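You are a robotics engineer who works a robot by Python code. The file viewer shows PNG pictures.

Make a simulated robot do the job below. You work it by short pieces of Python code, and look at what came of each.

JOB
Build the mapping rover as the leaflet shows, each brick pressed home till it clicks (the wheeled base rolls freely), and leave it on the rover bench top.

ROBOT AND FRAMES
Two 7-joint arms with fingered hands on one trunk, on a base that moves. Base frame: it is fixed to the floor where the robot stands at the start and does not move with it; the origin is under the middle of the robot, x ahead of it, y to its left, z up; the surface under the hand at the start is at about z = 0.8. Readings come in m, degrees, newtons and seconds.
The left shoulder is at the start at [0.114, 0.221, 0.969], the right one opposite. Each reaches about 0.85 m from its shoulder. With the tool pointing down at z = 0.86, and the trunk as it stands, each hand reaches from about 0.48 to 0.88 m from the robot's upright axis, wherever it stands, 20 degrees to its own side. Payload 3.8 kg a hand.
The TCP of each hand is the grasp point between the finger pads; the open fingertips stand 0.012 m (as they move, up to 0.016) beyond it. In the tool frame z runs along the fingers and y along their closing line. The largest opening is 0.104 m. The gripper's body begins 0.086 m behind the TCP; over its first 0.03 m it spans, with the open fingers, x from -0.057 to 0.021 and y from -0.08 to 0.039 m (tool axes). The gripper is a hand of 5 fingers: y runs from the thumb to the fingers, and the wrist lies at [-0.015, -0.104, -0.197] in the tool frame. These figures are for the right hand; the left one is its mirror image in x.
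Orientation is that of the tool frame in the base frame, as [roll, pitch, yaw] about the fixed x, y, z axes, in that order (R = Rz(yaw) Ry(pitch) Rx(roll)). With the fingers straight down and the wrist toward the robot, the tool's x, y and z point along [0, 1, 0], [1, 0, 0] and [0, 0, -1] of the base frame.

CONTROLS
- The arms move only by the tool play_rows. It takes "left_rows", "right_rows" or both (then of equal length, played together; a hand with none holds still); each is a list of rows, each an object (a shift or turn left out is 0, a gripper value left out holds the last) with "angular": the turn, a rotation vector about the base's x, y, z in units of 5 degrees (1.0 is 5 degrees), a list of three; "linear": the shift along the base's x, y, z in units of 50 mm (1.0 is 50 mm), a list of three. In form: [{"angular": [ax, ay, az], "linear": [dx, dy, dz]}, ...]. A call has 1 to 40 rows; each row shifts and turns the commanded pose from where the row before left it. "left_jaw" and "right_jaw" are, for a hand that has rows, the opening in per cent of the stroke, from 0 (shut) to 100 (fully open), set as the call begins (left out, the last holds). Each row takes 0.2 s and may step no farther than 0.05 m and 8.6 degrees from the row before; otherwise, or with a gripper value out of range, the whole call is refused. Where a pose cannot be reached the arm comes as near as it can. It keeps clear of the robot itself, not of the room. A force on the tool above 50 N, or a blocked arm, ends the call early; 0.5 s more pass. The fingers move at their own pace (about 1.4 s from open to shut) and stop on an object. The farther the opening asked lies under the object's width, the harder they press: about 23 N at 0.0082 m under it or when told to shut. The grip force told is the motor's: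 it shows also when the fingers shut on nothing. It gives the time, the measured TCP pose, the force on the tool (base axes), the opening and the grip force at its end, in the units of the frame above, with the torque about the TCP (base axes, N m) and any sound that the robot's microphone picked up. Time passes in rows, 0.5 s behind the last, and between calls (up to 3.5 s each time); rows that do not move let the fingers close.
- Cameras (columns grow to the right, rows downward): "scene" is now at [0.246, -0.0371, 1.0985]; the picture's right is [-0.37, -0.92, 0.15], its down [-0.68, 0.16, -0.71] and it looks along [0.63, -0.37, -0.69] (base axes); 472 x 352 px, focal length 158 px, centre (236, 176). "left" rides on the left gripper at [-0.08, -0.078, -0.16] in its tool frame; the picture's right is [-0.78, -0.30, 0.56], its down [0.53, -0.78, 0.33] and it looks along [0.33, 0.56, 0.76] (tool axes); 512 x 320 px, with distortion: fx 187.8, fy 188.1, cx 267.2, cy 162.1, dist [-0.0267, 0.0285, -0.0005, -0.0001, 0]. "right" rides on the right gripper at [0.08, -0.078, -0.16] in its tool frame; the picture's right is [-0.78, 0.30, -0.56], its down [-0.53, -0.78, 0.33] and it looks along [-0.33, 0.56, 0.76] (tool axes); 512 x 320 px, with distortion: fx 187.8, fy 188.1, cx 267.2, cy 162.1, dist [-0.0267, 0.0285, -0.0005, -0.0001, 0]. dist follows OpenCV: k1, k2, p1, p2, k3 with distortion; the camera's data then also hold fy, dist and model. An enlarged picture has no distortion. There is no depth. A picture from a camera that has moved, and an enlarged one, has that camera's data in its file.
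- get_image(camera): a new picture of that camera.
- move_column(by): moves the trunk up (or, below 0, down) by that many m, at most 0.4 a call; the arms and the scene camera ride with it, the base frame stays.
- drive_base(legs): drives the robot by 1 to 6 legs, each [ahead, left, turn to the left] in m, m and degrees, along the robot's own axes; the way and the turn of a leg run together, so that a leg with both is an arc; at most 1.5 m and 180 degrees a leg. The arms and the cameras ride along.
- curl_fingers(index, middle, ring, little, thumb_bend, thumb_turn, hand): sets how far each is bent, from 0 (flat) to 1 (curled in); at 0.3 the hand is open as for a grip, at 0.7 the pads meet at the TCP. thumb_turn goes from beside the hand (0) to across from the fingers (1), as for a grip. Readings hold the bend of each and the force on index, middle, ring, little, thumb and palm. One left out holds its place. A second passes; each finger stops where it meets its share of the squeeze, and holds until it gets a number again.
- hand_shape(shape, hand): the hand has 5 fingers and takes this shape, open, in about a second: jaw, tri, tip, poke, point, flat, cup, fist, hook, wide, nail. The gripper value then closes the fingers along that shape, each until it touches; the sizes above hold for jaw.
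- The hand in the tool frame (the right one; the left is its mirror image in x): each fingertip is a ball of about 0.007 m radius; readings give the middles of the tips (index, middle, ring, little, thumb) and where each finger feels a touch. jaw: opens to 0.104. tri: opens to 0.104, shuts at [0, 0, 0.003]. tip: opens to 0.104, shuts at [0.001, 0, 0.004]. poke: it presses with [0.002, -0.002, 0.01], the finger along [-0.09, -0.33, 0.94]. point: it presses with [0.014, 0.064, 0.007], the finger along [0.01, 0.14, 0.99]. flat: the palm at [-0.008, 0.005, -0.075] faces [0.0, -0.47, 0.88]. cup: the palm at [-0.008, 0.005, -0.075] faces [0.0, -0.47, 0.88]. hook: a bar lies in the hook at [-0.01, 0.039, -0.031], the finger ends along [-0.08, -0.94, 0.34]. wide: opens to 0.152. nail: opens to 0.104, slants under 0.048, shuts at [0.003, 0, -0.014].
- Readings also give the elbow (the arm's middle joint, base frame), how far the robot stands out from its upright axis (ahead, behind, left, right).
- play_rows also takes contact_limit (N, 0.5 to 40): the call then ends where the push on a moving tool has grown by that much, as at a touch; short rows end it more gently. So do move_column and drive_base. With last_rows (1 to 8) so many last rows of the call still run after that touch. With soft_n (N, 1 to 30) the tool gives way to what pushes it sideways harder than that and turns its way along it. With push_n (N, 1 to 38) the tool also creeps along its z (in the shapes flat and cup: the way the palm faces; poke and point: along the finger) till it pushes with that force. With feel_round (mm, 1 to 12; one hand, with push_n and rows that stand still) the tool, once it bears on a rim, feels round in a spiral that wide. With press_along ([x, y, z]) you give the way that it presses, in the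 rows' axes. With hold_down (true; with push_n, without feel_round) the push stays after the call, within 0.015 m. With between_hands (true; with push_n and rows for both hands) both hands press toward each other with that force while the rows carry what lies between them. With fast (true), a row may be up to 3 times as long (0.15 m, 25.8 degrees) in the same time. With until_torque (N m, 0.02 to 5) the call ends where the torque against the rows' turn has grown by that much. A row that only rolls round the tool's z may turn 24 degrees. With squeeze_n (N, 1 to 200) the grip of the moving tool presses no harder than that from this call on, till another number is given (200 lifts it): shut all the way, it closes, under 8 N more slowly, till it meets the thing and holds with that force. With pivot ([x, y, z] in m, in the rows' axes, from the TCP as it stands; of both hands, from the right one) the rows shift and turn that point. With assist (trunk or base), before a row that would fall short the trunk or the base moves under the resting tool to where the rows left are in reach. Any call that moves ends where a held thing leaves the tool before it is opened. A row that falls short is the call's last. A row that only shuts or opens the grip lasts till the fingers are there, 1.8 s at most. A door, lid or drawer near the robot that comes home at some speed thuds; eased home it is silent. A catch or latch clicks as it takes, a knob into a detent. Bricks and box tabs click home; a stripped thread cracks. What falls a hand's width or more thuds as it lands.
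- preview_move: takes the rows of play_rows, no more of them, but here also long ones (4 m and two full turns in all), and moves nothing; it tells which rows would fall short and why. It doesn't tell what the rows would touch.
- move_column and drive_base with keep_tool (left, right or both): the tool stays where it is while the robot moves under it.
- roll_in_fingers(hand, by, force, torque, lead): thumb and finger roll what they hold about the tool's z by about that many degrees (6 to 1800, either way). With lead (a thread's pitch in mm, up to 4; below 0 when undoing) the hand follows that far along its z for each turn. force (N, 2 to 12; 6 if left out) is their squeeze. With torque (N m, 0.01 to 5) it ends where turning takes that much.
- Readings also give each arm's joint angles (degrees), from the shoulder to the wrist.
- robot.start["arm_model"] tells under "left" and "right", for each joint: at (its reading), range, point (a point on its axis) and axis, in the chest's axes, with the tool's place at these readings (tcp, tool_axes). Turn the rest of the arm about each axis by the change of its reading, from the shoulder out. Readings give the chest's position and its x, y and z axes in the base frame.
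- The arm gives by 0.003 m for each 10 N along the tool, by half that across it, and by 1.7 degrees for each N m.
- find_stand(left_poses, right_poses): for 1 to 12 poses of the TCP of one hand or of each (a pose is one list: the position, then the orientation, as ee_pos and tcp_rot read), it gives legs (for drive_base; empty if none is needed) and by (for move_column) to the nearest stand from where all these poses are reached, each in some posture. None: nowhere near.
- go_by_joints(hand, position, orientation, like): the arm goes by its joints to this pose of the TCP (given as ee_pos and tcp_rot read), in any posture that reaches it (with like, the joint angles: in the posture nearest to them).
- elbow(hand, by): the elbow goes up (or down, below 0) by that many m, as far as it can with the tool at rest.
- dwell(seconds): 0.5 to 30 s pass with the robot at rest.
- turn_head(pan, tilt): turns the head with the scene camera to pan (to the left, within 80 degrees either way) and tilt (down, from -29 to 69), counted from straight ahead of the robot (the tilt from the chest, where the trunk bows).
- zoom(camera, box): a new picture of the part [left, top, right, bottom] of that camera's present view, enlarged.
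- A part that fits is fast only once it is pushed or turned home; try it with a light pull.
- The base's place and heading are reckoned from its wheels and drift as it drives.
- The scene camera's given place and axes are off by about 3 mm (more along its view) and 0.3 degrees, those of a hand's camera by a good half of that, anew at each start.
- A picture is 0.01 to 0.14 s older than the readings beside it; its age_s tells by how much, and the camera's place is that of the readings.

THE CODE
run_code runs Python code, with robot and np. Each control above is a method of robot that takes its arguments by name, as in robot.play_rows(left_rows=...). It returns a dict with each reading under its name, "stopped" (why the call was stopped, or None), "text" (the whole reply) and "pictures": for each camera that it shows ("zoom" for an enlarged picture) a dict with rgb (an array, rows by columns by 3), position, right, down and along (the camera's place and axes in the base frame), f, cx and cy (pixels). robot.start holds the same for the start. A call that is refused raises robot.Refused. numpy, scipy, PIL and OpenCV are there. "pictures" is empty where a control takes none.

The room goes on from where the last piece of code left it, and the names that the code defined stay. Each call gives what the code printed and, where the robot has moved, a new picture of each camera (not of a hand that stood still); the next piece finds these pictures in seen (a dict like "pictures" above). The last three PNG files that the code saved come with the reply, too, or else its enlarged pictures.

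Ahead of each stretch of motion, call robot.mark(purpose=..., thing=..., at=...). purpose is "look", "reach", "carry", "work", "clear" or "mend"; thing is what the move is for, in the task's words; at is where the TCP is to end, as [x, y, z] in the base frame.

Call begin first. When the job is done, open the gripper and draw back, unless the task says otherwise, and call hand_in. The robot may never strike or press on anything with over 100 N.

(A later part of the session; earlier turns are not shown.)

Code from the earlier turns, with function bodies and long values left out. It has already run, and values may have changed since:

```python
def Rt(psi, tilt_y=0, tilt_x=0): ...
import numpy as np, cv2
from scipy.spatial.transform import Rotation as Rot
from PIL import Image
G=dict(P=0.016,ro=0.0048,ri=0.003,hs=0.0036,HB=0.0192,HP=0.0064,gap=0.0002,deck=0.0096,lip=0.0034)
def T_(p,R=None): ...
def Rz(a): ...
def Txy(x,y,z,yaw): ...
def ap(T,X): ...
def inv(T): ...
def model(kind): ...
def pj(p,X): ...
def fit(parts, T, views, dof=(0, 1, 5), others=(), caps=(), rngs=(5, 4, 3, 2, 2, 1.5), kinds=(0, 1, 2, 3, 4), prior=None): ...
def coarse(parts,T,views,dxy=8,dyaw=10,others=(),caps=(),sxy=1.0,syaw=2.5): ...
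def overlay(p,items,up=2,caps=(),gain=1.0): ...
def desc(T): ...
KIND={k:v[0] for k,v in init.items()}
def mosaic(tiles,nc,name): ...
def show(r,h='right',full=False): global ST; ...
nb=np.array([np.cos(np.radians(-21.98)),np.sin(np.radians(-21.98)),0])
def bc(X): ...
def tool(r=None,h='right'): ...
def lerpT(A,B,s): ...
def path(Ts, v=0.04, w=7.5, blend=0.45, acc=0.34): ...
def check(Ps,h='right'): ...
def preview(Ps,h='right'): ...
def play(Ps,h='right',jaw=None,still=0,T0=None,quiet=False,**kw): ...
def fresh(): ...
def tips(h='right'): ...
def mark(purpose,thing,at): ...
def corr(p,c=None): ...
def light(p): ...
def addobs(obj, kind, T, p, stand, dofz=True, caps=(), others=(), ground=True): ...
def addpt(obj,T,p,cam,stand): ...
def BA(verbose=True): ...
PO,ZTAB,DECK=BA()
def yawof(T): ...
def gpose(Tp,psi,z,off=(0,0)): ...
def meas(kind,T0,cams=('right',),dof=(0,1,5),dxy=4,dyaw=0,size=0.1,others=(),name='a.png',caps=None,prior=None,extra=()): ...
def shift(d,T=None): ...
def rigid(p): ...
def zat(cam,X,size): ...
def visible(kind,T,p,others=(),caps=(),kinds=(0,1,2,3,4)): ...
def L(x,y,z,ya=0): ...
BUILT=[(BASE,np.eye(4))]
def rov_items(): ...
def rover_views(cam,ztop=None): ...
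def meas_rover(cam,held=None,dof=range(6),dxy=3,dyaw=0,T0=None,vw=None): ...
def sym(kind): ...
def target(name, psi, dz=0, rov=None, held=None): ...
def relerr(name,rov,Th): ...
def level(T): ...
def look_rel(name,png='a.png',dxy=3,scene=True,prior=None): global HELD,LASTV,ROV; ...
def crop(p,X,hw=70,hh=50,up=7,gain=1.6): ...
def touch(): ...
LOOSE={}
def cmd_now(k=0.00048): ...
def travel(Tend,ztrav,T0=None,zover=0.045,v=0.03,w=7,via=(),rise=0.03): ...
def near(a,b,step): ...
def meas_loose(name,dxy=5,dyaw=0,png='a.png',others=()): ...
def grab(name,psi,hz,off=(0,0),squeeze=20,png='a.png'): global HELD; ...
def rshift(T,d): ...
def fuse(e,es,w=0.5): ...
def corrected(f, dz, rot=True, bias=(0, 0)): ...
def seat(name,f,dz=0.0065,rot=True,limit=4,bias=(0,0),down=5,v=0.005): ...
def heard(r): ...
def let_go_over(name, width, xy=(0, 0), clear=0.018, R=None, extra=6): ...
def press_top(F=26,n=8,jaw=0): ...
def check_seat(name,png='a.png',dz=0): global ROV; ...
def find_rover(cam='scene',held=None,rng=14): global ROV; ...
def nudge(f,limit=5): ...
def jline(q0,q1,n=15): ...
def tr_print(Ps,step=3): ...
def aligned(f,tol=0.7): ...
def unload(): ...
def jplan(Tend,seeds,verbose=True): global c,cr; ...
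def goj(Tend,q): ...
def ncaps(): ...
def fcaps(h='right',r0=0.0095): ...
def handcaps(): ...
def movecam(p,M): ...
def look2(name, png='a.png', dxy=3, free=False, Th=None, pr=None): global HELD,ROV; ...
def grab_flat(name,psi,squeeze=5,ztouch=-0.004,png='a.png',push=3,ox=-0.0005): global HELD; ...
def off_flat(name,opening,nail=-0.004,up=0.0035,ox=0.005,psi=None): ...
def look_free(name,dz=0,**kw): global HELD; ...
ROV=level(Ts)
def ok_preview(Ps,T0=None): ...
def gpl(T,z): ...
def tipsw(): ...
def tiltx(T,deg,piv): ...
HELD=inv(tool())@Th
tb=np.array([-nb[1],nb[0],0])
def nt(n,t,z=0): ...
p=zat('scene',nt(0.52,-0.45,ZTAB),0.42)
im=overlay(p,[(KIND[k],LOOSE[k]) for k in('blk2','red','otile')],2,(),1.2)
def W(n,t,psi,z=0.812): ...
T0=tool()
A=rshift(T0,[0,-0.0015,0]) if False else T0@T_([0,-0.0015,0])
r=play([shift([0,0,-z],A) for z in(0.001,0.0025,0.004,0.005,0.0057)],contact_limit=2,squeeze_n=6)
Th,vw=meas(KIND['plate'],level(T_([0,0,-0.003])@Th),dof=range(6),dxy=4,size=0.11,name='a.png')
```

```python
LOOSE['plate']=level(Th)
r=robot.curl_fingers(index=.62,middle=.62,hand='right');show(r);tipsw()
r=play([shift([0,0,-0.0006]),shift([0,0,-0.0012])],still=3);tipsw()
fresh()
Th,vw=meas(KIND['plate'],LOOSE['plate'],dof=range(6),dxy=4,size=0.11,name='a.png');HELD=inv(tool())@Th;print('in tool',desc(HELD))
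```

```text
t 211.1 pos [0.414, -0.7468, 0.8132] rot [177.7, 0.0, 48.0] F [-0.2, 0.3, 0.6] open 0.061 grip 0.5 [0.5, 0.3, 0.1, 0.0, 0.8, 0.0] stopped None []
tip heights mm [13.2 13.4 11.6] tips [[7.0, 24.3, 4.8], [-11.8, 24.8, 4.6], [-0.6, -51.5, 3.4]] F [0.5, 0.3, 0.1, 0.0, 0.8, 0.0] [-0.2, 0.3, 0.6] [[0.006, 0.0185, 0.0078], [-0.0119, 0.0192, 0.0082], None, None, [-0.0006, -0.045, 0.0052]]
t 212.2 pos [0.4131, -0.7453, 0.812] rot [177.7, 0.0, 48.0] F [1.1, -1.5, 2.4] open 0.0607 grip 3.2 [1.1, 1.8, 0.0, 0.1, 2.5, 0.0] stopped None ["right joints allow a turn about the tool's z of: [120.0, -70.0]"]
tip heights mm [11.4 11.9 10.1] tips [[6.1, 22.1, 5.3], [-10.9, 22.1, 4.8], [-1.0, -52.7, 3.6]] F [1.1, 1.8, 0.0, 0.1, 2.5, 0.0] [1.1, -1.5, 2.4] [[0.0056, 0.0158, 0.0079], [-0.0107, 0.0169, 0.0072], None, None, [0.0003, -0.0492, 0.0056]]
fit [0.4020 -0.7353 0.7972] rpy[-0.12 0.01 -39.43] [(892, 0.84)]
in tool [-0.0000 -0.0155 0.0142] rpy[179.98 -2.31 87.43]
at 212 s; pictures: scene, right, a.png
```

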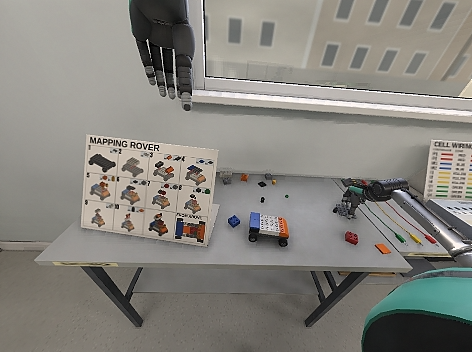

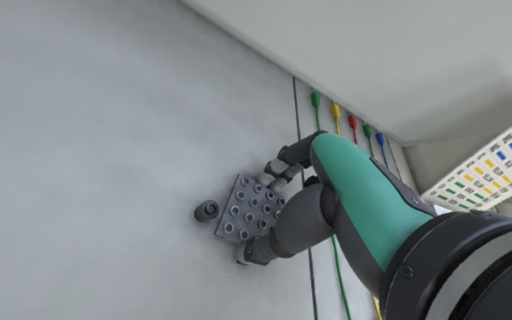

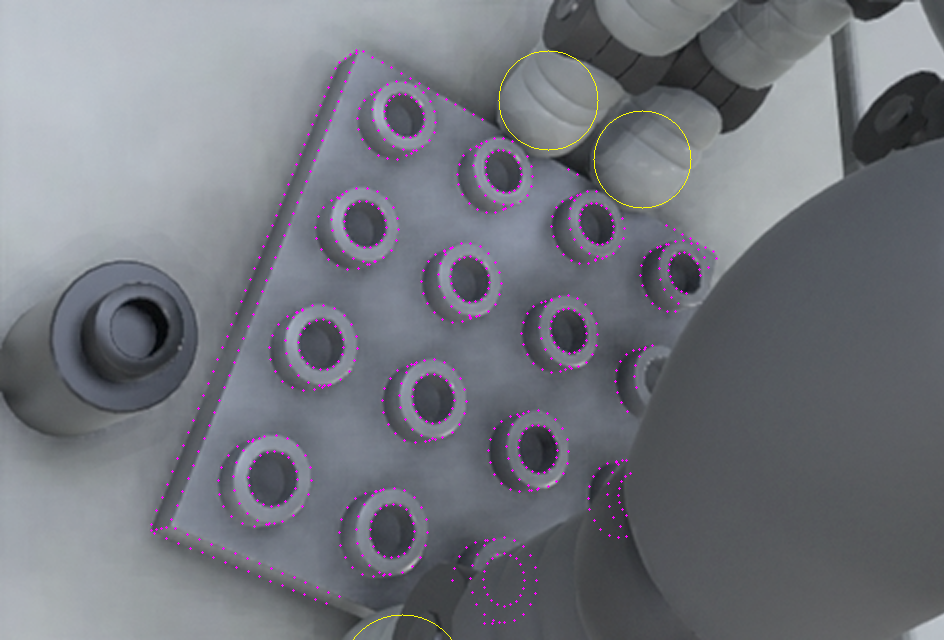

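```python
LOOSE['plate']=level(Th);HELD=inv(tool())@LOOSE['plate'];Hd=HELD.copy();zp=LOOSE['plate'][2,3]
def Wp(n,t,yaw): return Txy(*nt(n,t,zp),yaw)@inv(Hd)
def outline(T,h,n=12):
    s=np.linspace(-h,h,n);return ap(T,[(a,b,0) for a in s for b in(-h,h)]+[(b,a,0) for a in s for b in(-h,h)])[:,:2]
OBST={'blk2':LOOSE['blk2'][:2,3]+0.008*np.c_[np.cos(np.arange(20)*.314),np.sin(np.arange(20)*.314)],'red':outline(LOOSE['red'],0.016),'otile':outline(LOOSE['otile'],0.016),'rover':ap(ROV,[(x,y,0) for x in(0.07,0.05) for y in np.linspace(-.045,.045,9)])[:,:2]}
def clr(Ps):
    out={k:9 for k in OBST};tp=tips()
    for T in Ps:
        P=outline(T@Hd,0.032);F=ap(T,[tp[0],tp[1],tp[4],tp[0]+[0,0.012,-0.015],tp[1]+[0,0.012,-0.015],tp[4]+[0,-0.004,-0.015]])[:,:2]
        for k,O in OBST.items():
            d=min(np.linalg.norm(P[:,None]-O[None],axis=2).min(),np.linalg.norm(F[:,None]-O[None],axis=2).min()-0.009);out[k]=min(out[k],d)
    return {k:round(v*1e3) for k,v in out.items()}
print(bc(LOOSE['plate'][:3,3]),clr([tool()]))
Ws=[tool(),Wp(0.612,-0.548,-39),Wp(0.578,-0.535,15),Wp(0.584,-0.50,68),Wp(0.585,-0.365,68),Wp(0.455,-0.36,68)]
Ps=path(Ws,v=0.013,w=8,blend=0.45,acc=0.3);check(Ps);print(clr(Ps),clr(Ps[6:]));print(desc(Ps[-1]))
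```

```text
[ 0.648  -0.5314  0.7972] {'blk2': 10, 'red': 83, 'otile': 104, 'rover': 254}
rows 36 leaflet 0.335 wall 0.230 elbow z>=0.96 joint margin 24 ik err 0.0000 end q [-32.  46.  51. 112.  99. -91. -75.]
{'blk2': 12, 'red': 15, 'otile': 38, 'rover': 65} {'blk2': 18, 'red': 15, 'otile': 38, 'rover': 65}
[0.2934 -0.4905 0.8120] rpy[177.70 0.00 155.43]
at 212 s; pictures: none, as the robot has not moved
```

```python
Ws[-1]=Wp(0.441,-0.36,68)
Ps=path(Ws,v=0.013,w=8,blend=0.45,acc=0.3);print(len(Ps),clr(Ps))
mark('carry','grey 4x4 plate (slide it to the bench edge to get a grip)',Ps[-1][:3,3])
r=play(Ps,push_n=2.5);tipsw()
fresh()
Th,vw=meas(KIND['plate'],tool()@Hd,dof=range(6),dxy=6,dyaw=5,size=0.13,name='a.png');HELD=inv(tool())@Th;print('in tool',desc(HELD),bc(Th[:3,3]))
```

```text
37 {'blk2': 12, 'red': 15, 'otile': 38, 'rover': 66}
t 220.0 pos [0.2807, -0.4852, 0.813] rot [177.4, 0.0, 155.5] F [0.4, -1.0, 2.1] open 0.0605 grip 3.2 [1.0, 1.4, 0.0, 0.1, 2.9, 0.0] stopped None ["right joints allow a turn about the tool's z of: [80.0, -130.0]"]
tip heights mm [13.7 13.8 11. ] tips [[5.9, 20.9, 4.1], [-10.4, 20.6, 4.0], [-1.4, -54.2, 3.4]] F [1.0, 1.4, 0.0, 0.1, 2.9, 0.0] [0.4, -1.0, 2.1] [[0.0056, 0.0158, 0.0073], [-0.0113, 0.0158, 0.0069], None, None, [-0.0012, -0.0489, 0.0059]]
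fit [0.2753 -0.4996 0.7980] rpy[-0.11 -0.06 66.45] [(869, 0.77)]
in tool [-0.0011 -0.0160 0.0143] rpy[179.93 -2.54 89.05] [ 0.4423 -0.3602  0.798 ]
at 220 s; pictures: scene, right, a.png
```

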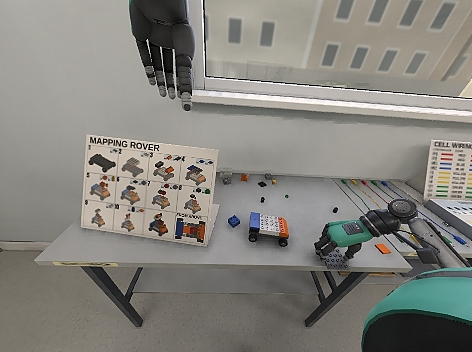

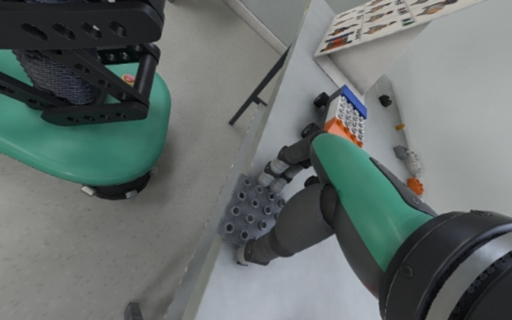

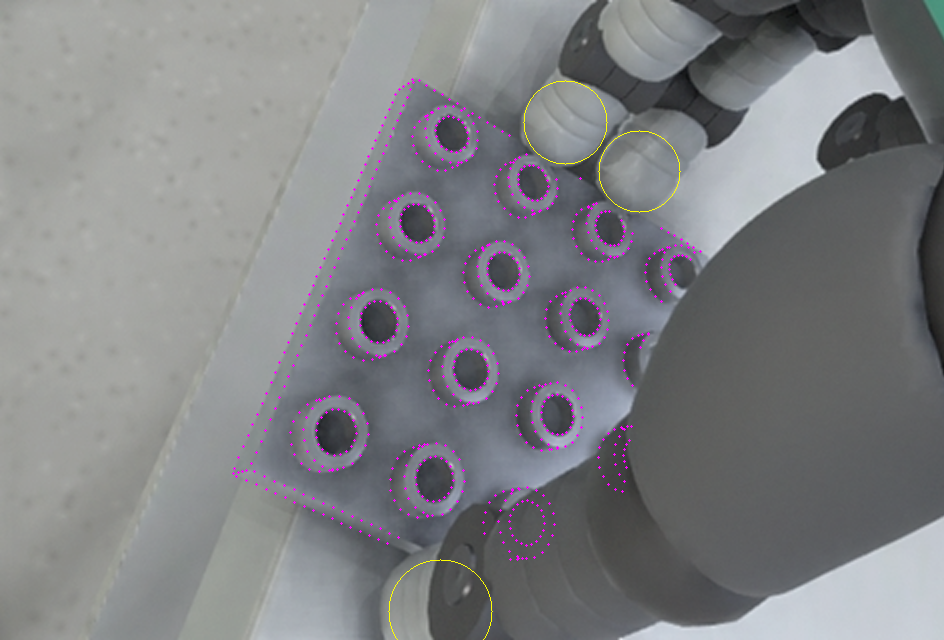

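```python
LOOSE['plate']=level(Th);zp=Th[2,3]
def ortho(p,n0,n1,t0,t1,z,res=0.0002):
    ns=np.arange(n1,n0,-res);ts=np.arange(t1,t0,-res)
    X=ns[:,None,None]*nb+ts[None,:,None]*tb+np.array([0,0,z]);uv=pj(p,X)
    return cv2.remap(p['rgb'],uv[...,0].astype(np.float32),uv[...,1].astype(np.float32),cv2.INTER_CUBIC),ns,ts
ims=[]
for cam,sz in(('right',0.2),('scene',0.2)):
    p=zat(cam,nt(0.43,-0.36,zp),sz);im,ns,ts=ortho(p,0.39,0.48,-0.45,-0.28,zp)
    g=im.astype(float).mean(2)
    for t in(-0.29,-0.305,-0.32,-0.415,-0.43,-0.445):
        j=np.argmin(abs(ts-t));pr=cv2.GaussianBlur(g[:,max(0,j-15):j+15].mean(1)[:,None],(0,0),1.5)[:,0];d=np.gradient(pr);m=(ns>0.412)&(ns<0.435)
        i=np.argmax(abs(d)*m);print(cam,t,round(ns[i],4),round(d[i],1))
    im=im.copy()
    for n in np.arange(0.40,0.48,0.01): cv2.line(im,(0,int((0.48-n)/0.0002)),(25,int((0.48-n)/0.0002)),(255,0,0),1)
    ims.append(im)
Image.fromarray(np.vstack(ims)).save('a.png')
```

```text
right -0.29 0.4206 -4.5
right -0.305 0.4204 -2.9
right -0.32 0.4346 -4.8
right -0.415 0.4202 -4.9
right -0.43 0.412 0.7
right -0.445 0.48 0.0
scene -0.29 0.4212 -2.6
scene -0.305 0.4214 -3.0
scene -0.32 0.4218 2.3
scene -0.415 0.4206 -4.0
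scene -0.43 0.4206 -7.6
scene -0.445 0.4206 -5.8
at 220 s; pictures: a.png
```

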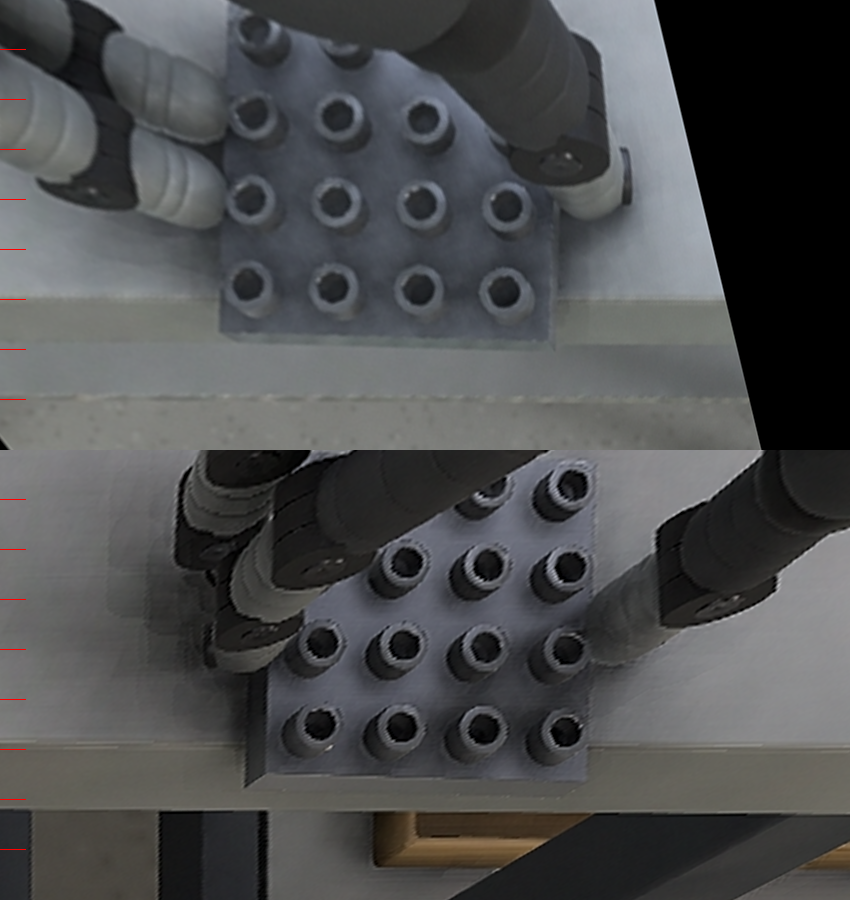

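```python
NE=0.4205
Hd=inv(tool())@LOOSE['plate']
Te=Wp(NE+0.0058,-0.3602,67.8)
mark('carry','grey 4x4 plate (slide it to the bench edge to get a grip)',Te[:3,3])
r=play(path([tool(),Te],v=0.005,acc=0.5));tipsw()
fresh()
Th,vw=meas(KIND['plate'],tool()@Hd,dof=range(6),dxy=4,dyaw=0,size=0.13,name='b.png');print('in tool',desc(inv(tool())@Th),bc(Th[:3,3]))
ims=[]
for cam,sz in(('right',0.2),('scene',0.2)):
    p=zat(cam,nt(0.43,-0.36,zp),sz);im,ns,ts=ortho(p,0.38,0.47,-0.45,-0.28,zp)
    g=im.astype(float).mean(2)
    for t in(-0.29,-0.305,-0.415,-0.425):
        j=np.argmin(abs(ts-t));pr=cv2.GaussianBlur(g[:,max(0,j-15):j+15].mean(1)[:,None],(0,0),1.5)[:,0];d=np.gradient(pr);m=(ns>0.416)&(ns<0.426)
        i=np.argmax(abs(d)*m);print(cam,t,round(ns[i],4),round(d[i],1))
    ims.append(im)
Image.fromarray(np.vstack(ims)).save('a.png')
```

```text
t 221.4 pos [0.2652, -0.4804, 0.8124] rot [177.8, 0.2, 157.0] F [0.9, 0.0, 3.1] open 0.0608 grip 2.9 [1.2, 1.4, 0.1, 0.0, 3.3, 0.0] stopped None ["right joints allow a turn about the tool's z of: [70.0, -130.0]"]
tip heights mm [12.8 13.  10.7] tips [[6.0, 22.0, 4.2], [-10.4, 20.6, 4.0], [-1.4, -54.2, 3.4]] F [1.2, 1.4, 0.1, 0.0, 3.3, 0.0] [0.9, 0.0, 3.1] [[0.0062, 0.0159, 0.0054], [-0.0117, 0.0159, 0.0067], None, None, [-0.0008, -0.0496, 0.0058]]
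fit [0.2603 -0.4951 0.7979] rpy[-0.09 0.03 67.62] [(868, 0.76)]
in tool [-0.0012 -0.0160 0.0139] rpy[-179.87 -2.22 89.38] [ 0.4267 -0.3617  0.7979]
right -0.29 0.4236 5.4
right -0.305 0.4204 14.7
right -0.415 0.4202 -5.5
right -0.425 0.4202 -2.9
scene -0.29 0.4214 -2.4
scene -0.305 0.4208 2.2
scene -0.415 0.4206 -4.5
scene -0.425 0.4206 -8.4
at 221 s; pictures: scene, right, b.png, a.png
```

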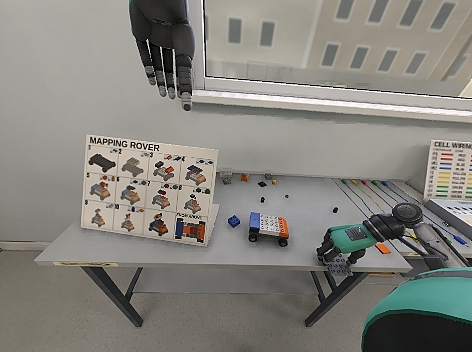

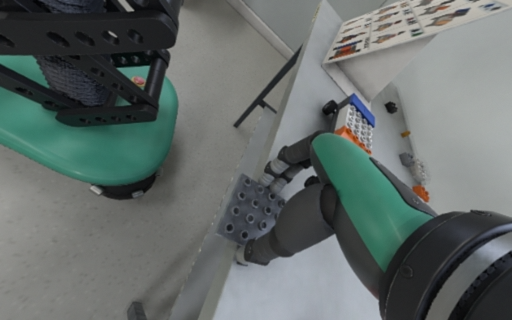

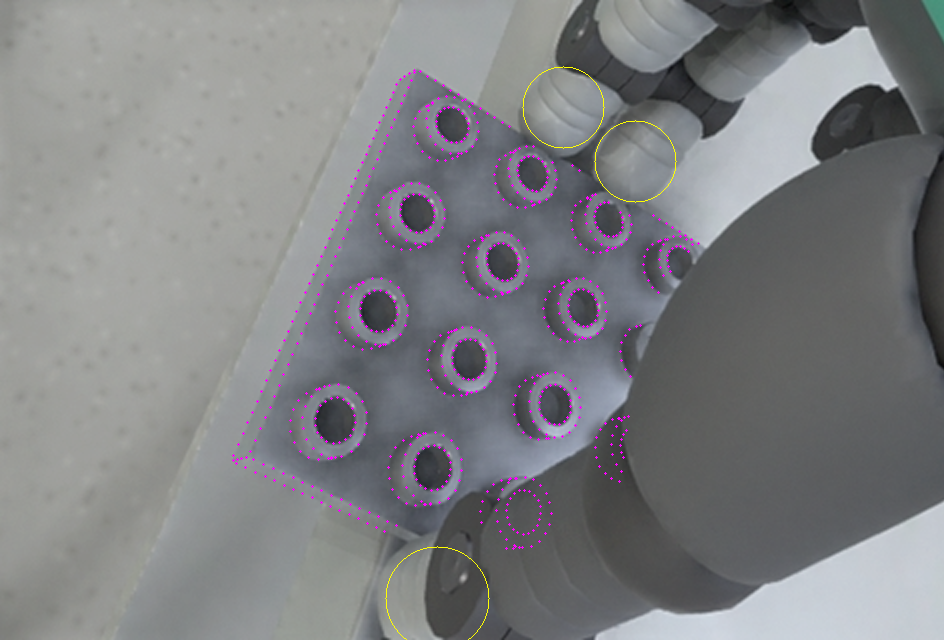

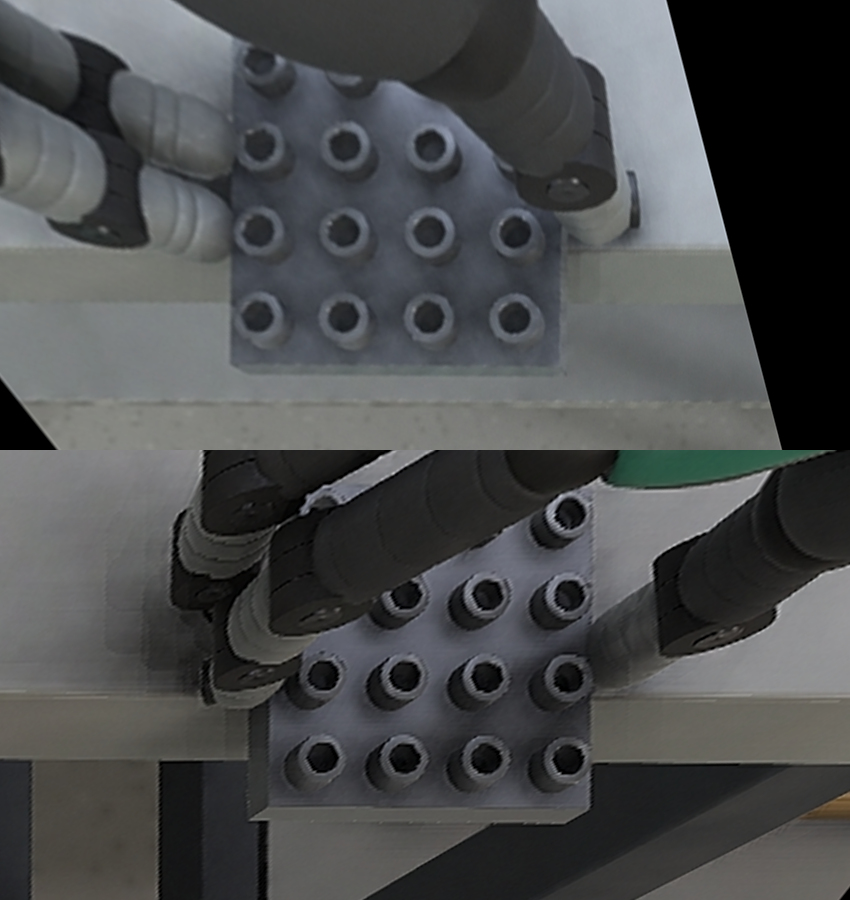

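```python
LOOSE['plate']=level(Th);tpl=bc(Th[:3,3])[1]
Gp=T_(nt(NE-0.0175,tpl,Th[2,3]+0.007),Rt(yawof(Th)))
mark('reach','grey 4x4 plate',Gp[:3,3])
T0=tool();A=shift([0,0,0.003],T0);B=shift([0,0,0.0095],Gp)
Ps=[T0,T0]+path([T0,A,B],v=0.007,acc=0.5,blend=0.3)
r=play(Ps,jaw=96);tipsw();print(ST['right_shape'],tips())
fresh()
Th,vw=meas(KIND['plate'],LOOSE['plate'],dof=range(6),dxy=3,dyaw=0,size=0.13,name='a.png');print('in tool',desc(inv(tool())@Th),bc(Th[:3,3]));print([np.round(bc(x),4) for x in ap(tool(),tips())[[0,1,4]]])
```

```text
t 224.5 pos [0.2379, -0.4847, 0.8134] rot [179.5, -0.2, 157.4] F [0.3, 0.2, -0.4] open 0.0969 grip 0.1 [0.0, 0.0, 0.0, 0.0, 0.0, 0.0] stopped None ["right joints allow a turn about the tool's z of: [70.0, -130.0]"]
tip heights mm [13.1 14.6 15. ] tips [[7.9, 55.3, 4.6], [-8.6, 57.0, 3.1], [0.2, -59.0, 1.7]] F [0.0, 0.0, 0.0, 0.0, 0.0, 0.0] [0.3, 0.2, -0.4] None
tri [[ 0.0079  0.0553  0.0046]
 [-0.0086  0.057   0.0031]
 [-0.0257 -0.007  -0.0544]
 [-0.0359 -0.0081 -0.0618]
 [ 0.0002 -0.059   0.0017]]
fit [0.2596 -0.4927 0.7967] rpy[-0.10 -0.16 67.81] [(684, 0.73)]
in tool [-0.0231 0.0008 0.0166] rpy[179.71 -0.34 89.59] [ 0.4251 -0.3598  0.7967]
[array([ 0.3947, -0.305 ,  0.8093]), array([ 0.4112, -0.3035,  0.8108]), array([ 0.4012, -0.4194,  0.8112])]
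at 225 s; pictures: scene, right, a.png
```

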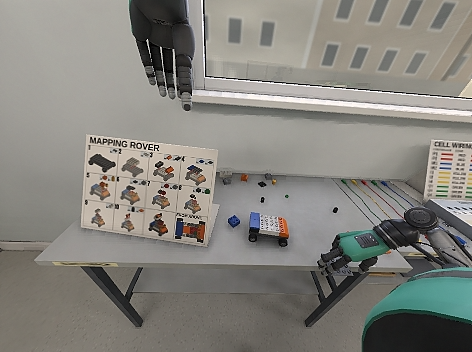

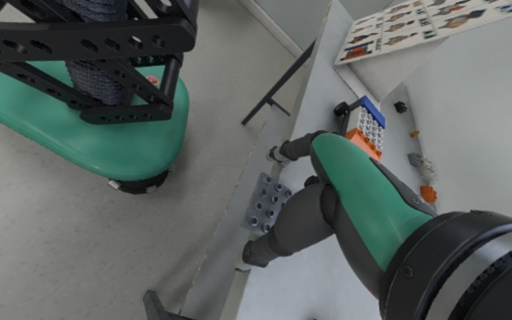

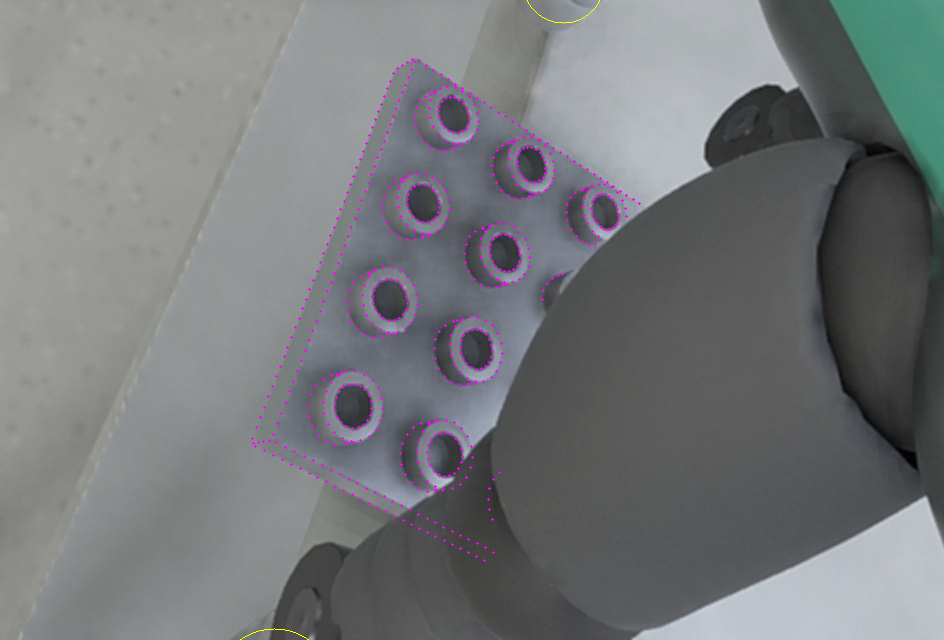

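```python
Gp=T_(nt(bc(tool()[:3,3])[0]+0.0022,-0.3603,0.8060),Rt(67.8))
r=play(path([tool(),Gp],v=0.004,acc=0.6),jaw=72,contact_limit=3);tipsw();print([np.round(bc(x),4) for x in ap(tool(),tips())[[0,1,4]]])
if not r['stopped']:
    r=play([],still=1,jaw=0,squeeze_n=18);tipsw()
fresh()
Th,vw=meas(KIND['plate'],Th,dof=range(6),dxy=3,dyaw=0,size=0.13,name='a.png');HELD=inv(tool())@Th;print('in tool',desc(HELD),bc(Th[:3,3]))
```

```text
t 225.6 pos [0.2395, -0.4861, 0.8064] rot [179.9, -0.4, 158.0] F [-0.4, 0.0, 1.6] open 0.0732 grip 0.0 [0.1, 0.9, 0.1, 0.0, 0.0, 0.0] stopped None ["right joints allow a turn about the tool's z of: [70.0, -130.0]"]
tip heights mm [6.9 6.  7.5] tips [[7.7, 44.7, 3.4], [-8.8, 43.7, 4.2], [-1.1, -44.9, 2.6]] F [0.1, 0.9, 0.1, 0.0, 0.0, 0.0] [-0.4, 0.0, 1.6] [None, [-0.0142, 0.0436, 0.0058], None, None, None]
[array([ 0.3963, -0.3164,  0.8031]), array([ 0.4128, -0.3174,  0.8022]), array([ 0.4051, -0.406 ,  0.8037])]
t 226.7 pos [0.2394, -0.4861, 0.8061] rot [180.0, -0.3, 158.0] F [-0.9, 0.0, 0.5] open 0.0581 grip 17.4 [6.2, 6.0, 0.0, 0.0, 11.8, 0.1] stopped None ["right joints allow a turn about the tool's z of: [70.0, -130.0]"]
tip heights mm [6.7 5.3 6. ] tips [[9.4, 36.8, 3.3], [-8.1, 36.4, 4.6], [-0.2, -37.2, 3.9]] F [6.2, 6.0, 0.0, 0.0, 11.8, 0.1] [-0.9, 0.0, 0.5] [[0.0093, 0.0317, 0.0038], [-0.0091, 0.0332, 0.0044], None, None, [-0.0001, -0.0307, 0.0033]]
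fit [0.2593 -0.4938 0.7973] rpy[-0.14 -0.05 67.81] [(552, 0.79)]
in tool [-0.0214 0.0004 0.0087] rpy[179.56 0.05 90.19] [ 0.4253 -0.3608  0.7973]
at 227 s; pictures: scene, right, a.png
```

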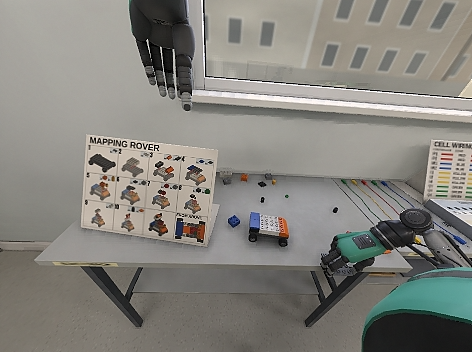

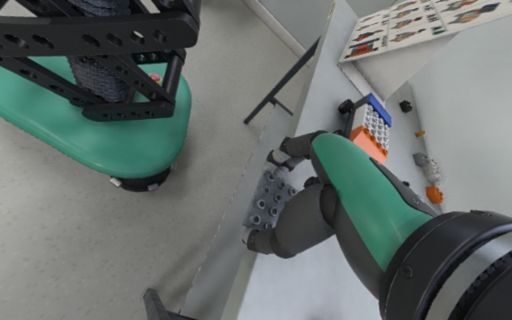

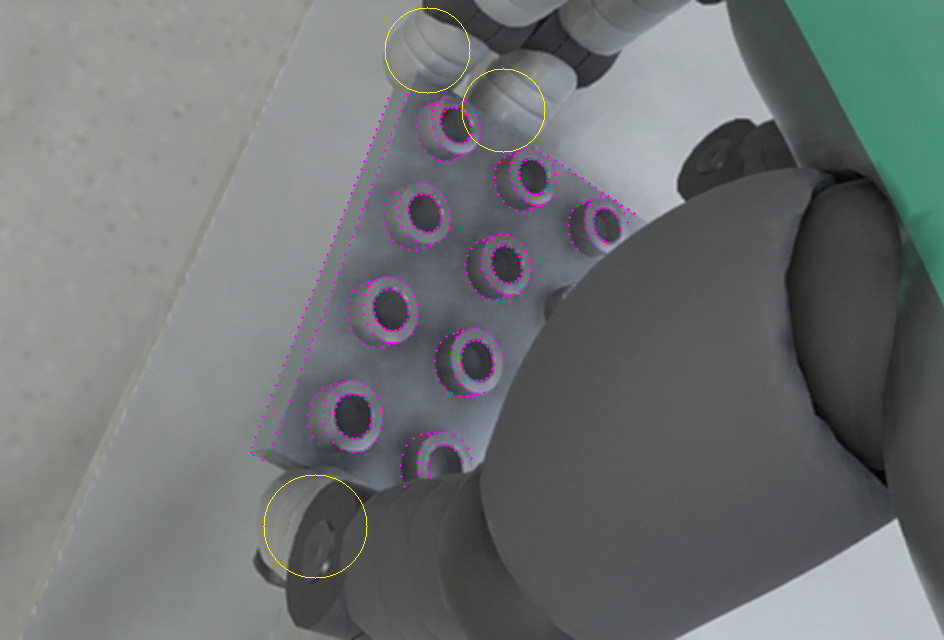

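```python
T0=tool();A=shift([0,0,0.014],T0);B=shift(nb*0.04+tb*0.005+[0,0,0.04],T0)
mark('carry','grey 4x4 plate',target('plate',-30,0.012)[:3,3])
r=play(path([T0,A,B],v=0.012,acc=0.3));tipsw()
fresh()
Th,vw=meas(KIND['plate'],tool()@HELD,dof=range(6),dxy=2,dyaw=0,size=0.13,name='a.png');HELD=inv(tool())@Th;print('in tool',desc(HELD))
T,vw,caps=find_rover(rng=6)
```

```text
t 228.8 pos [0.2791, -0.4968, 0.8464] rot [180.0, 0.0, 158.0] F [-0.9, 0.2, -0.4] open 0.0559 grip 18.3 [9.2, 8.7, 0.0, 0.0, 18.1, 0.1] stopped None ["right joints allow a turn about the tool's z of: [80.0, -110.0]"]
tip heights mm [46.3 46.  47.6] tips [[9.0, 36.1, 3.9], [-8.7, 36.8, 4.2], [-0.3, -35.6, 2.6]] F [9.2, 8.7, 0.0, 0.0, 18.1, 0.1] [-0.9, 0.2, -0.4] [[0.0095, 0.0312, 0.0043], [-0.0085, 0.032, 0.0038], None, None, [-0.0002, -0.0318, 0.0027]]
fit [0.2995 -0.5046 0.8374] rpy[-0.14 0.22 68.02] [(532, 0.73)]
in tool [-0.0218 0.0004 0.0090] rpy[179.86 -0.22 89.98]
rover scene [0.4327 -0.3563 0.8298] rpy[0.10 0.01 -120.13] [(2262, 0.87)] moved [ 0.3 -0.5  0.3]
at 229 s; pictures: scene, right, a.png
```

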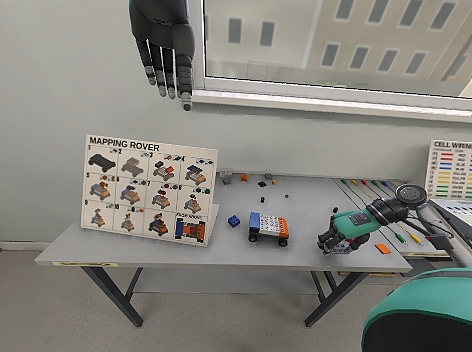

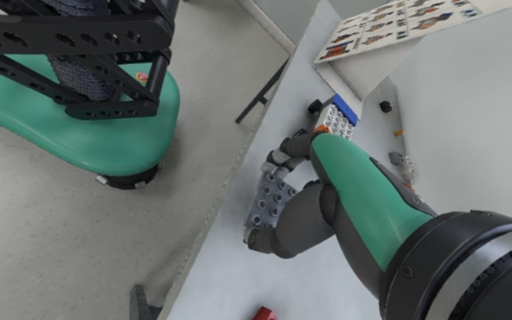

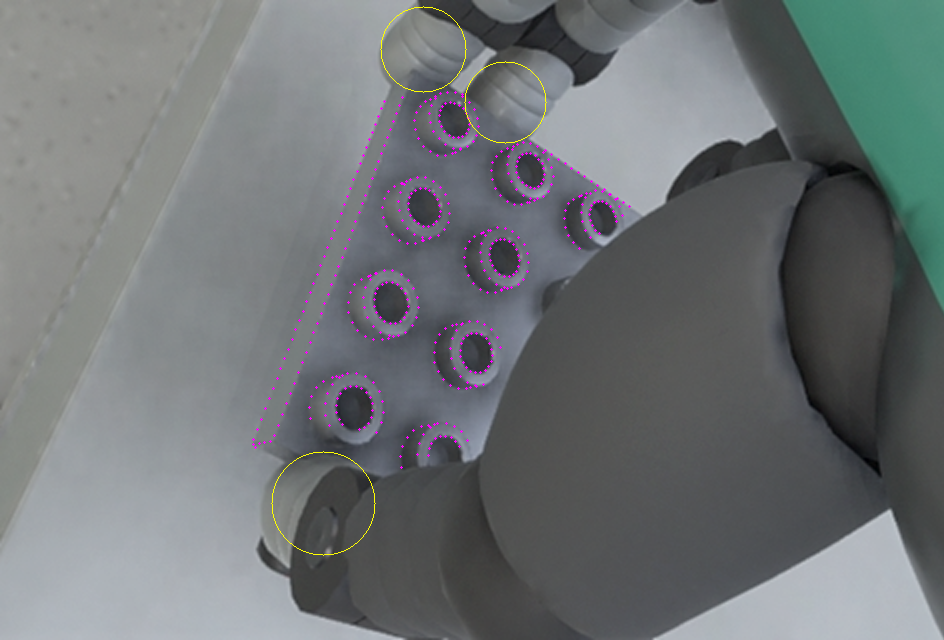

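```python
ROV=level(T)
Te=target('plate',-30,0.013);T0=tool()
V=lerpT(T0,Te,0.45);V[2,3]=0.905
B=shift([0,0,0.03],Te)
Ps=path([T0,V,B,Te],v=0.022,w=7.5,blend=0.42,acc=0.25);check(Ps);print(desc(Te),ok_preview(Ps))
mark('carry','grey 4x4 plate',Te[:3,3])
r=play(Ps);tipsw()
e=look2('plate')
```

```text
rows 17 leaflet 0.107 wall 0.345 elbow z>=0.95 joint margin 2 ik err 0.0000 end q [-23. 116.  20. 136.  54. -68. 105.]
[0.4433 -0.3372 0.8711] rpy[179.79 -0.14 59.85] True
t 232.7 pos [0.4454, -0.3363, 0.8693] rot [-179.9, -0.2, 59.9] F [-1.4, 0.1, 0.0] open 0.0556 grip 17.8 [9.3, 8.7, 0.0, 0.1, 17.8, 0.0] stopped None ["right joints allow a turn about the tool's z of: [90.0, -250.0]"]
tip heights mm [69.2 68.8 70.6] tips [[9.0, 36.1, 3.9], [-8.7, 36.8, 4.2], [-0.3, -35.6, 2.6]] F [9.3, 8.7, 0.0, 0.1, 17.8, 0.0] [-1.4, 0.1, 0.0] [[0.0096, 0.0322, 0.0041], [-0.0086, 0.032, 0.0035], None, None, [-0.0003, -0.0319, 0.0025]]
held [-0.0220 0.0011 0.0102] rpy[-179.14 0.53 89.83] slid [-0.2  0.7  1.2] | rover [0.4325 -0.3565 0.8276] rpy[-0.07 0.80 -120.12] [(606, 0.8), (88, 0.75)] [(1214, 0.81)] scene-hand [0.2 0.2 2.5]
err hand [-2.83  1.46 13.56 -0.27 -0.68  0.07] [(522, 0.89)] 
err both [-2.42  2.12 12.2   0.5   0.26  0.19] [(521, 0.74), (581, 0.78)]
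at 233 s; pictures: scene, right, a.png
```

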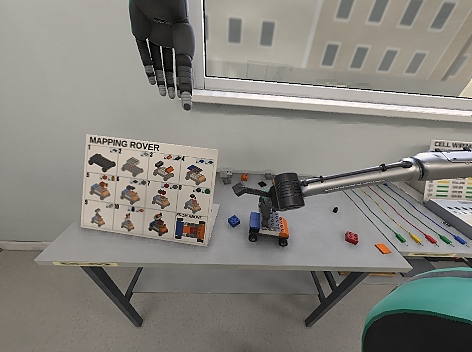

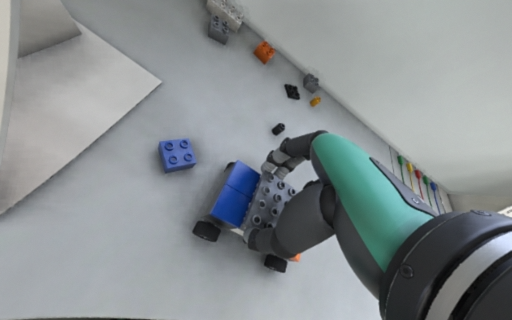

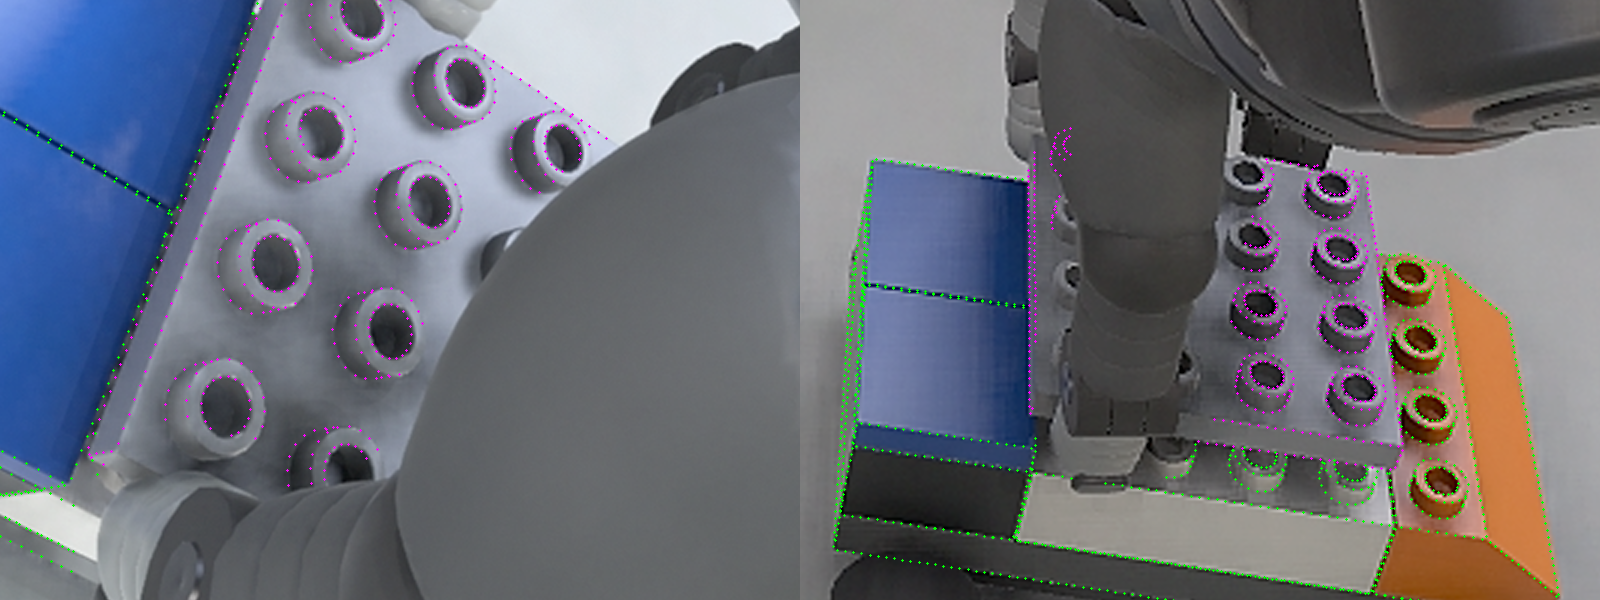

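```python
print(ST['right_joint angles'],ST['right_elbow'],[ (j['range']) for j in robot.start['arm_model']['right']['joints']] if 'joints' in robot.start['arm_model']['right'] else robot.start['arm_model']['right'].keys())
k=KIND['plate'];Th=tool()@HELD;caps=fcaps()+handcaps()
ps=zat('scene',ap(ROV,[0,0,0.02]),0.15)
Ts,i_,_=fit(BUILT[:5],T_([0.4327,-0.3563,0.8298],Rz(-120.13)),[ps],dof=range(6),others=[(k,Th)]+[(a,ROV@b) for a,b in BUILT[5:]],caps=caps,rngs=(3,2,1.5));print(desc(Ts),i_)
for hp in(0.0048,0.0054,0.006,0.0064,0.007):
    G['HP']=hp
    Tt,i1,_=fit(BUILT[5:],Ts,[ps],dof=(2,),others=[(k,Th)]+[(a,Ts@b) for a,b in BUILT[:5]],caps=caps,rngs=(3,2,1.5))
    Tp,i2,_=fit(k,Th,[ps],dof=(0,1,2,5),others=[(a,Ts@b) for a,b in BUILT],caps=caps,rngs=(4,3,2,1.5))
    print(hp,'tile dz %.2f'%((Tt[2,3]-Ts[2,3])*1e3),i1,'plate',np.round(relerr('plate',Ts,Tp),2),i2)
G['HP']=0.0064
u,v=(pj(ps,ap(Ts,[0,-0.02,0.03]))*4).astype(int)
Image.fromarray(overlay(ps,[],4,(),1.3)[max(0,v-400):v+400,max(0,u-700):u+700]).save('a.png')
```

```text
[-24.6, 114.5, 22.5, 136.3, 53.7, -69.2, 103.9] [0.1618, -0.5325, 1.2034] dict_keys(['at', 'range', 'point', 'axis', 'slides', 'tcp', 'tool_axes'])
[0.4327 -0.3563 0.8302] rpy[0.20 0.16 -120.13] [(1302, 0.61)]
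0.0048 tile dz 0.98 [(209, 0.72)] plate [-5.2  -9.83 22.36  0.23  0.9   0.29] [(612, 0.38)]
0.0054 tile dz 0.40 [(208, 0.79)] plate [-3.92 -3.51 17.56  0.24  0.9  -0.16] [(596, 0.41)]
0.006 tile dz -0.11 [(213, 0.82)] plate [-2.71  1.63 13.01  0.23  0.9   0.3 ] [(567, 0.79)]
0.0064 tile dz -0.27 [(212, 0.84)] plate [-2.56  2.14 12.09  0.23  0.9   0.28] [(564, 0.79)]
0.007 tile dz -0.47 [(212, 0.79)] plate [-2.45  2.5  11.1   0.23  0.9   0.27] [(561, 0.76)]
at 233 s; pictures: a.png
```

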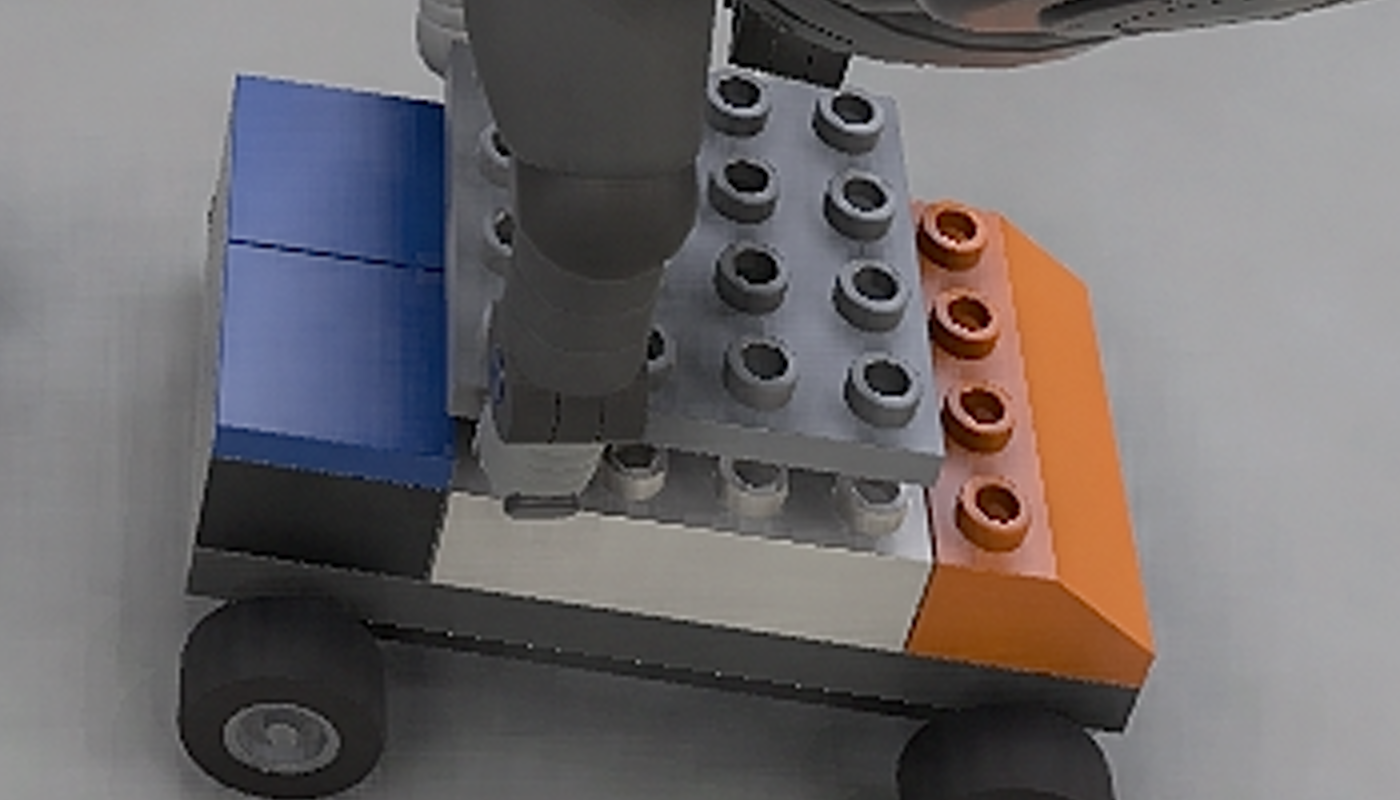

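```python
print(robot.start['arm_model']['right']['range'])
ROV=T_([0.4327,-0.3563,0.8301],Rz(-120.13))
f=np.array([-2.45,1.9,12.0,0.2,0.2,0.22])
H=corrected(f,0.0085,bias=(0.4,0))
r=play(path([tool(),H],v=0.003,acc=0.6),squeeze_n=8);tipsw()
def look3(name,png='a.png',Th=None,dxy=3,sz=None):
    # rover's full pose from the head camera; the hand camera keeps its height and level
    global HELD,ROV
    fresh();k=KIND[name];caps=fcaps();Th=tool()@HELD if Th is None else Th
    Ts,is_,vs_,cs=meas_rover('scene',(k,Th),dxy=dxy,T0=level(ROV))
    Tr,ir,vw,_=meas_rover('right',(k,Th),dof=(0,1,5),dxy=2,T0=Ts)
    oth=[(a,Tr@b) for a,b in BUILT];sz=sz or (0.1 if max(k[1:])>2 else 0.06)
    ph=zat('right',Th[:3,3]+[0,0,model(k)['h']*0.6],sz);ps=movecam(zat('scene',Th[:3,3],0.08),Tr@inv(Ts))
    dof=range(5) if k[1]==1 else range(6);pr=np.array([0,0,.03,.03,.03,0])
    T1=coarse(k,Th,[ph],2,0 if k[1]==1 else 1,oth,caps,sxy=0.5,syaw=1)[0]
    T1,i1,_=fit(k,T1,[ph],dof=dof,caps=caps,others=oth,prior=pr)
    T2,i2,_=fit(k,T1,[ph,ps],dof=dof,caps=caps+handcaps()[2:],others=oth,prior=pr,rngs=(3,2,2,1.5))
    e1=relerr(name,Tr,T1);e=relerr(name,Tr,T2)
    if k[1]==1: e[5]=e1[5]=0
    H2=inv(tool())@T2
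    print('held',desc(H2),'slid',np.round((H2[:3,3]-HELD[:3,3])*1e3,1),'| rover',desc(Tr),ir,is_,'scene-hand',np.round((Ts[:3,3]-Tr[:3,3])*1e3,1))
    print('err hand',np.round(e1,2),i1,'\nerr both',np.round(e,2),i2)
    HELD=H2;ROV=Tr
    if png:
        u,v=(pj(ps,T2[:3,3])*3).astype(int);im=np.pad(overlay(ps,[(k,T2)]+oth,3,caps+handcaps(),1.4),((500,500),(500,500),(0,0)))[v+500-300:v+500+300,u+500-400:u+500+400]
        mosaic([overlay(ph,[(k,T2)]+oth,2,caps,1.3)[20:620,112:912],im],2,png)
    return e
e=look3('plate')
```

```text
[[-66.0, 170.0], [-23.0, 147.0], [-147.0, 147.0], [2.0, 144.0], [-164.0, 164.0], [-115.0, 115.0], [-172.0, 172.0]]
t 233.8 pos [0.4409, -0.3389, 0.8671] rot [-179.8, -0.2, 59.4] F [0.1, -0.4, -1.1] open 0.0578 grip 8.2 [4.6, 4.2, 0.0, 0.1, 8.9, 0.1] stopped None ["right joints allow a turn about the tool's z of: [90.0, -20.0]"]
tip heights mm [66.9 67.4 68.2] tips [[9.0, 36.1, 3.9], [-7.7, 37.9, 3.4], [-1.1, -36.3, 2.8]] F [4.6, 4.2, 0.0, 0.1, 8.9, 0.1] [0.1, -0.4, -1.1] [[0.0087, 0.0311, 0.004], [-0.0082, 0.0317, 0.0046], None, None, [-0.0013, -0.0319, 0.0027]]
held [-0.0214 -0.0003 0.0076] rpy[179.12 -0.20 89.69] slid [ 0.7 -1.4 -2.6] | rover [0.4309 -0.3565 0.8303] rpy[-0.06 -0.03 -120.28] [(642, 0.6), (118, 0.46)] [(1159, 0.79)] scene-hand [1.7 0.4 0. ]
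err hand [ 1.22 -0.39  9.22 -0.18 -0.56  0.27] [(535, 0.82)] 
err both [ 1.13 -0.66  9.96 -0.34 -0.65 -0.01] [(584, 0.79)]
at 234 s; pictures: scene, right, a.png
```

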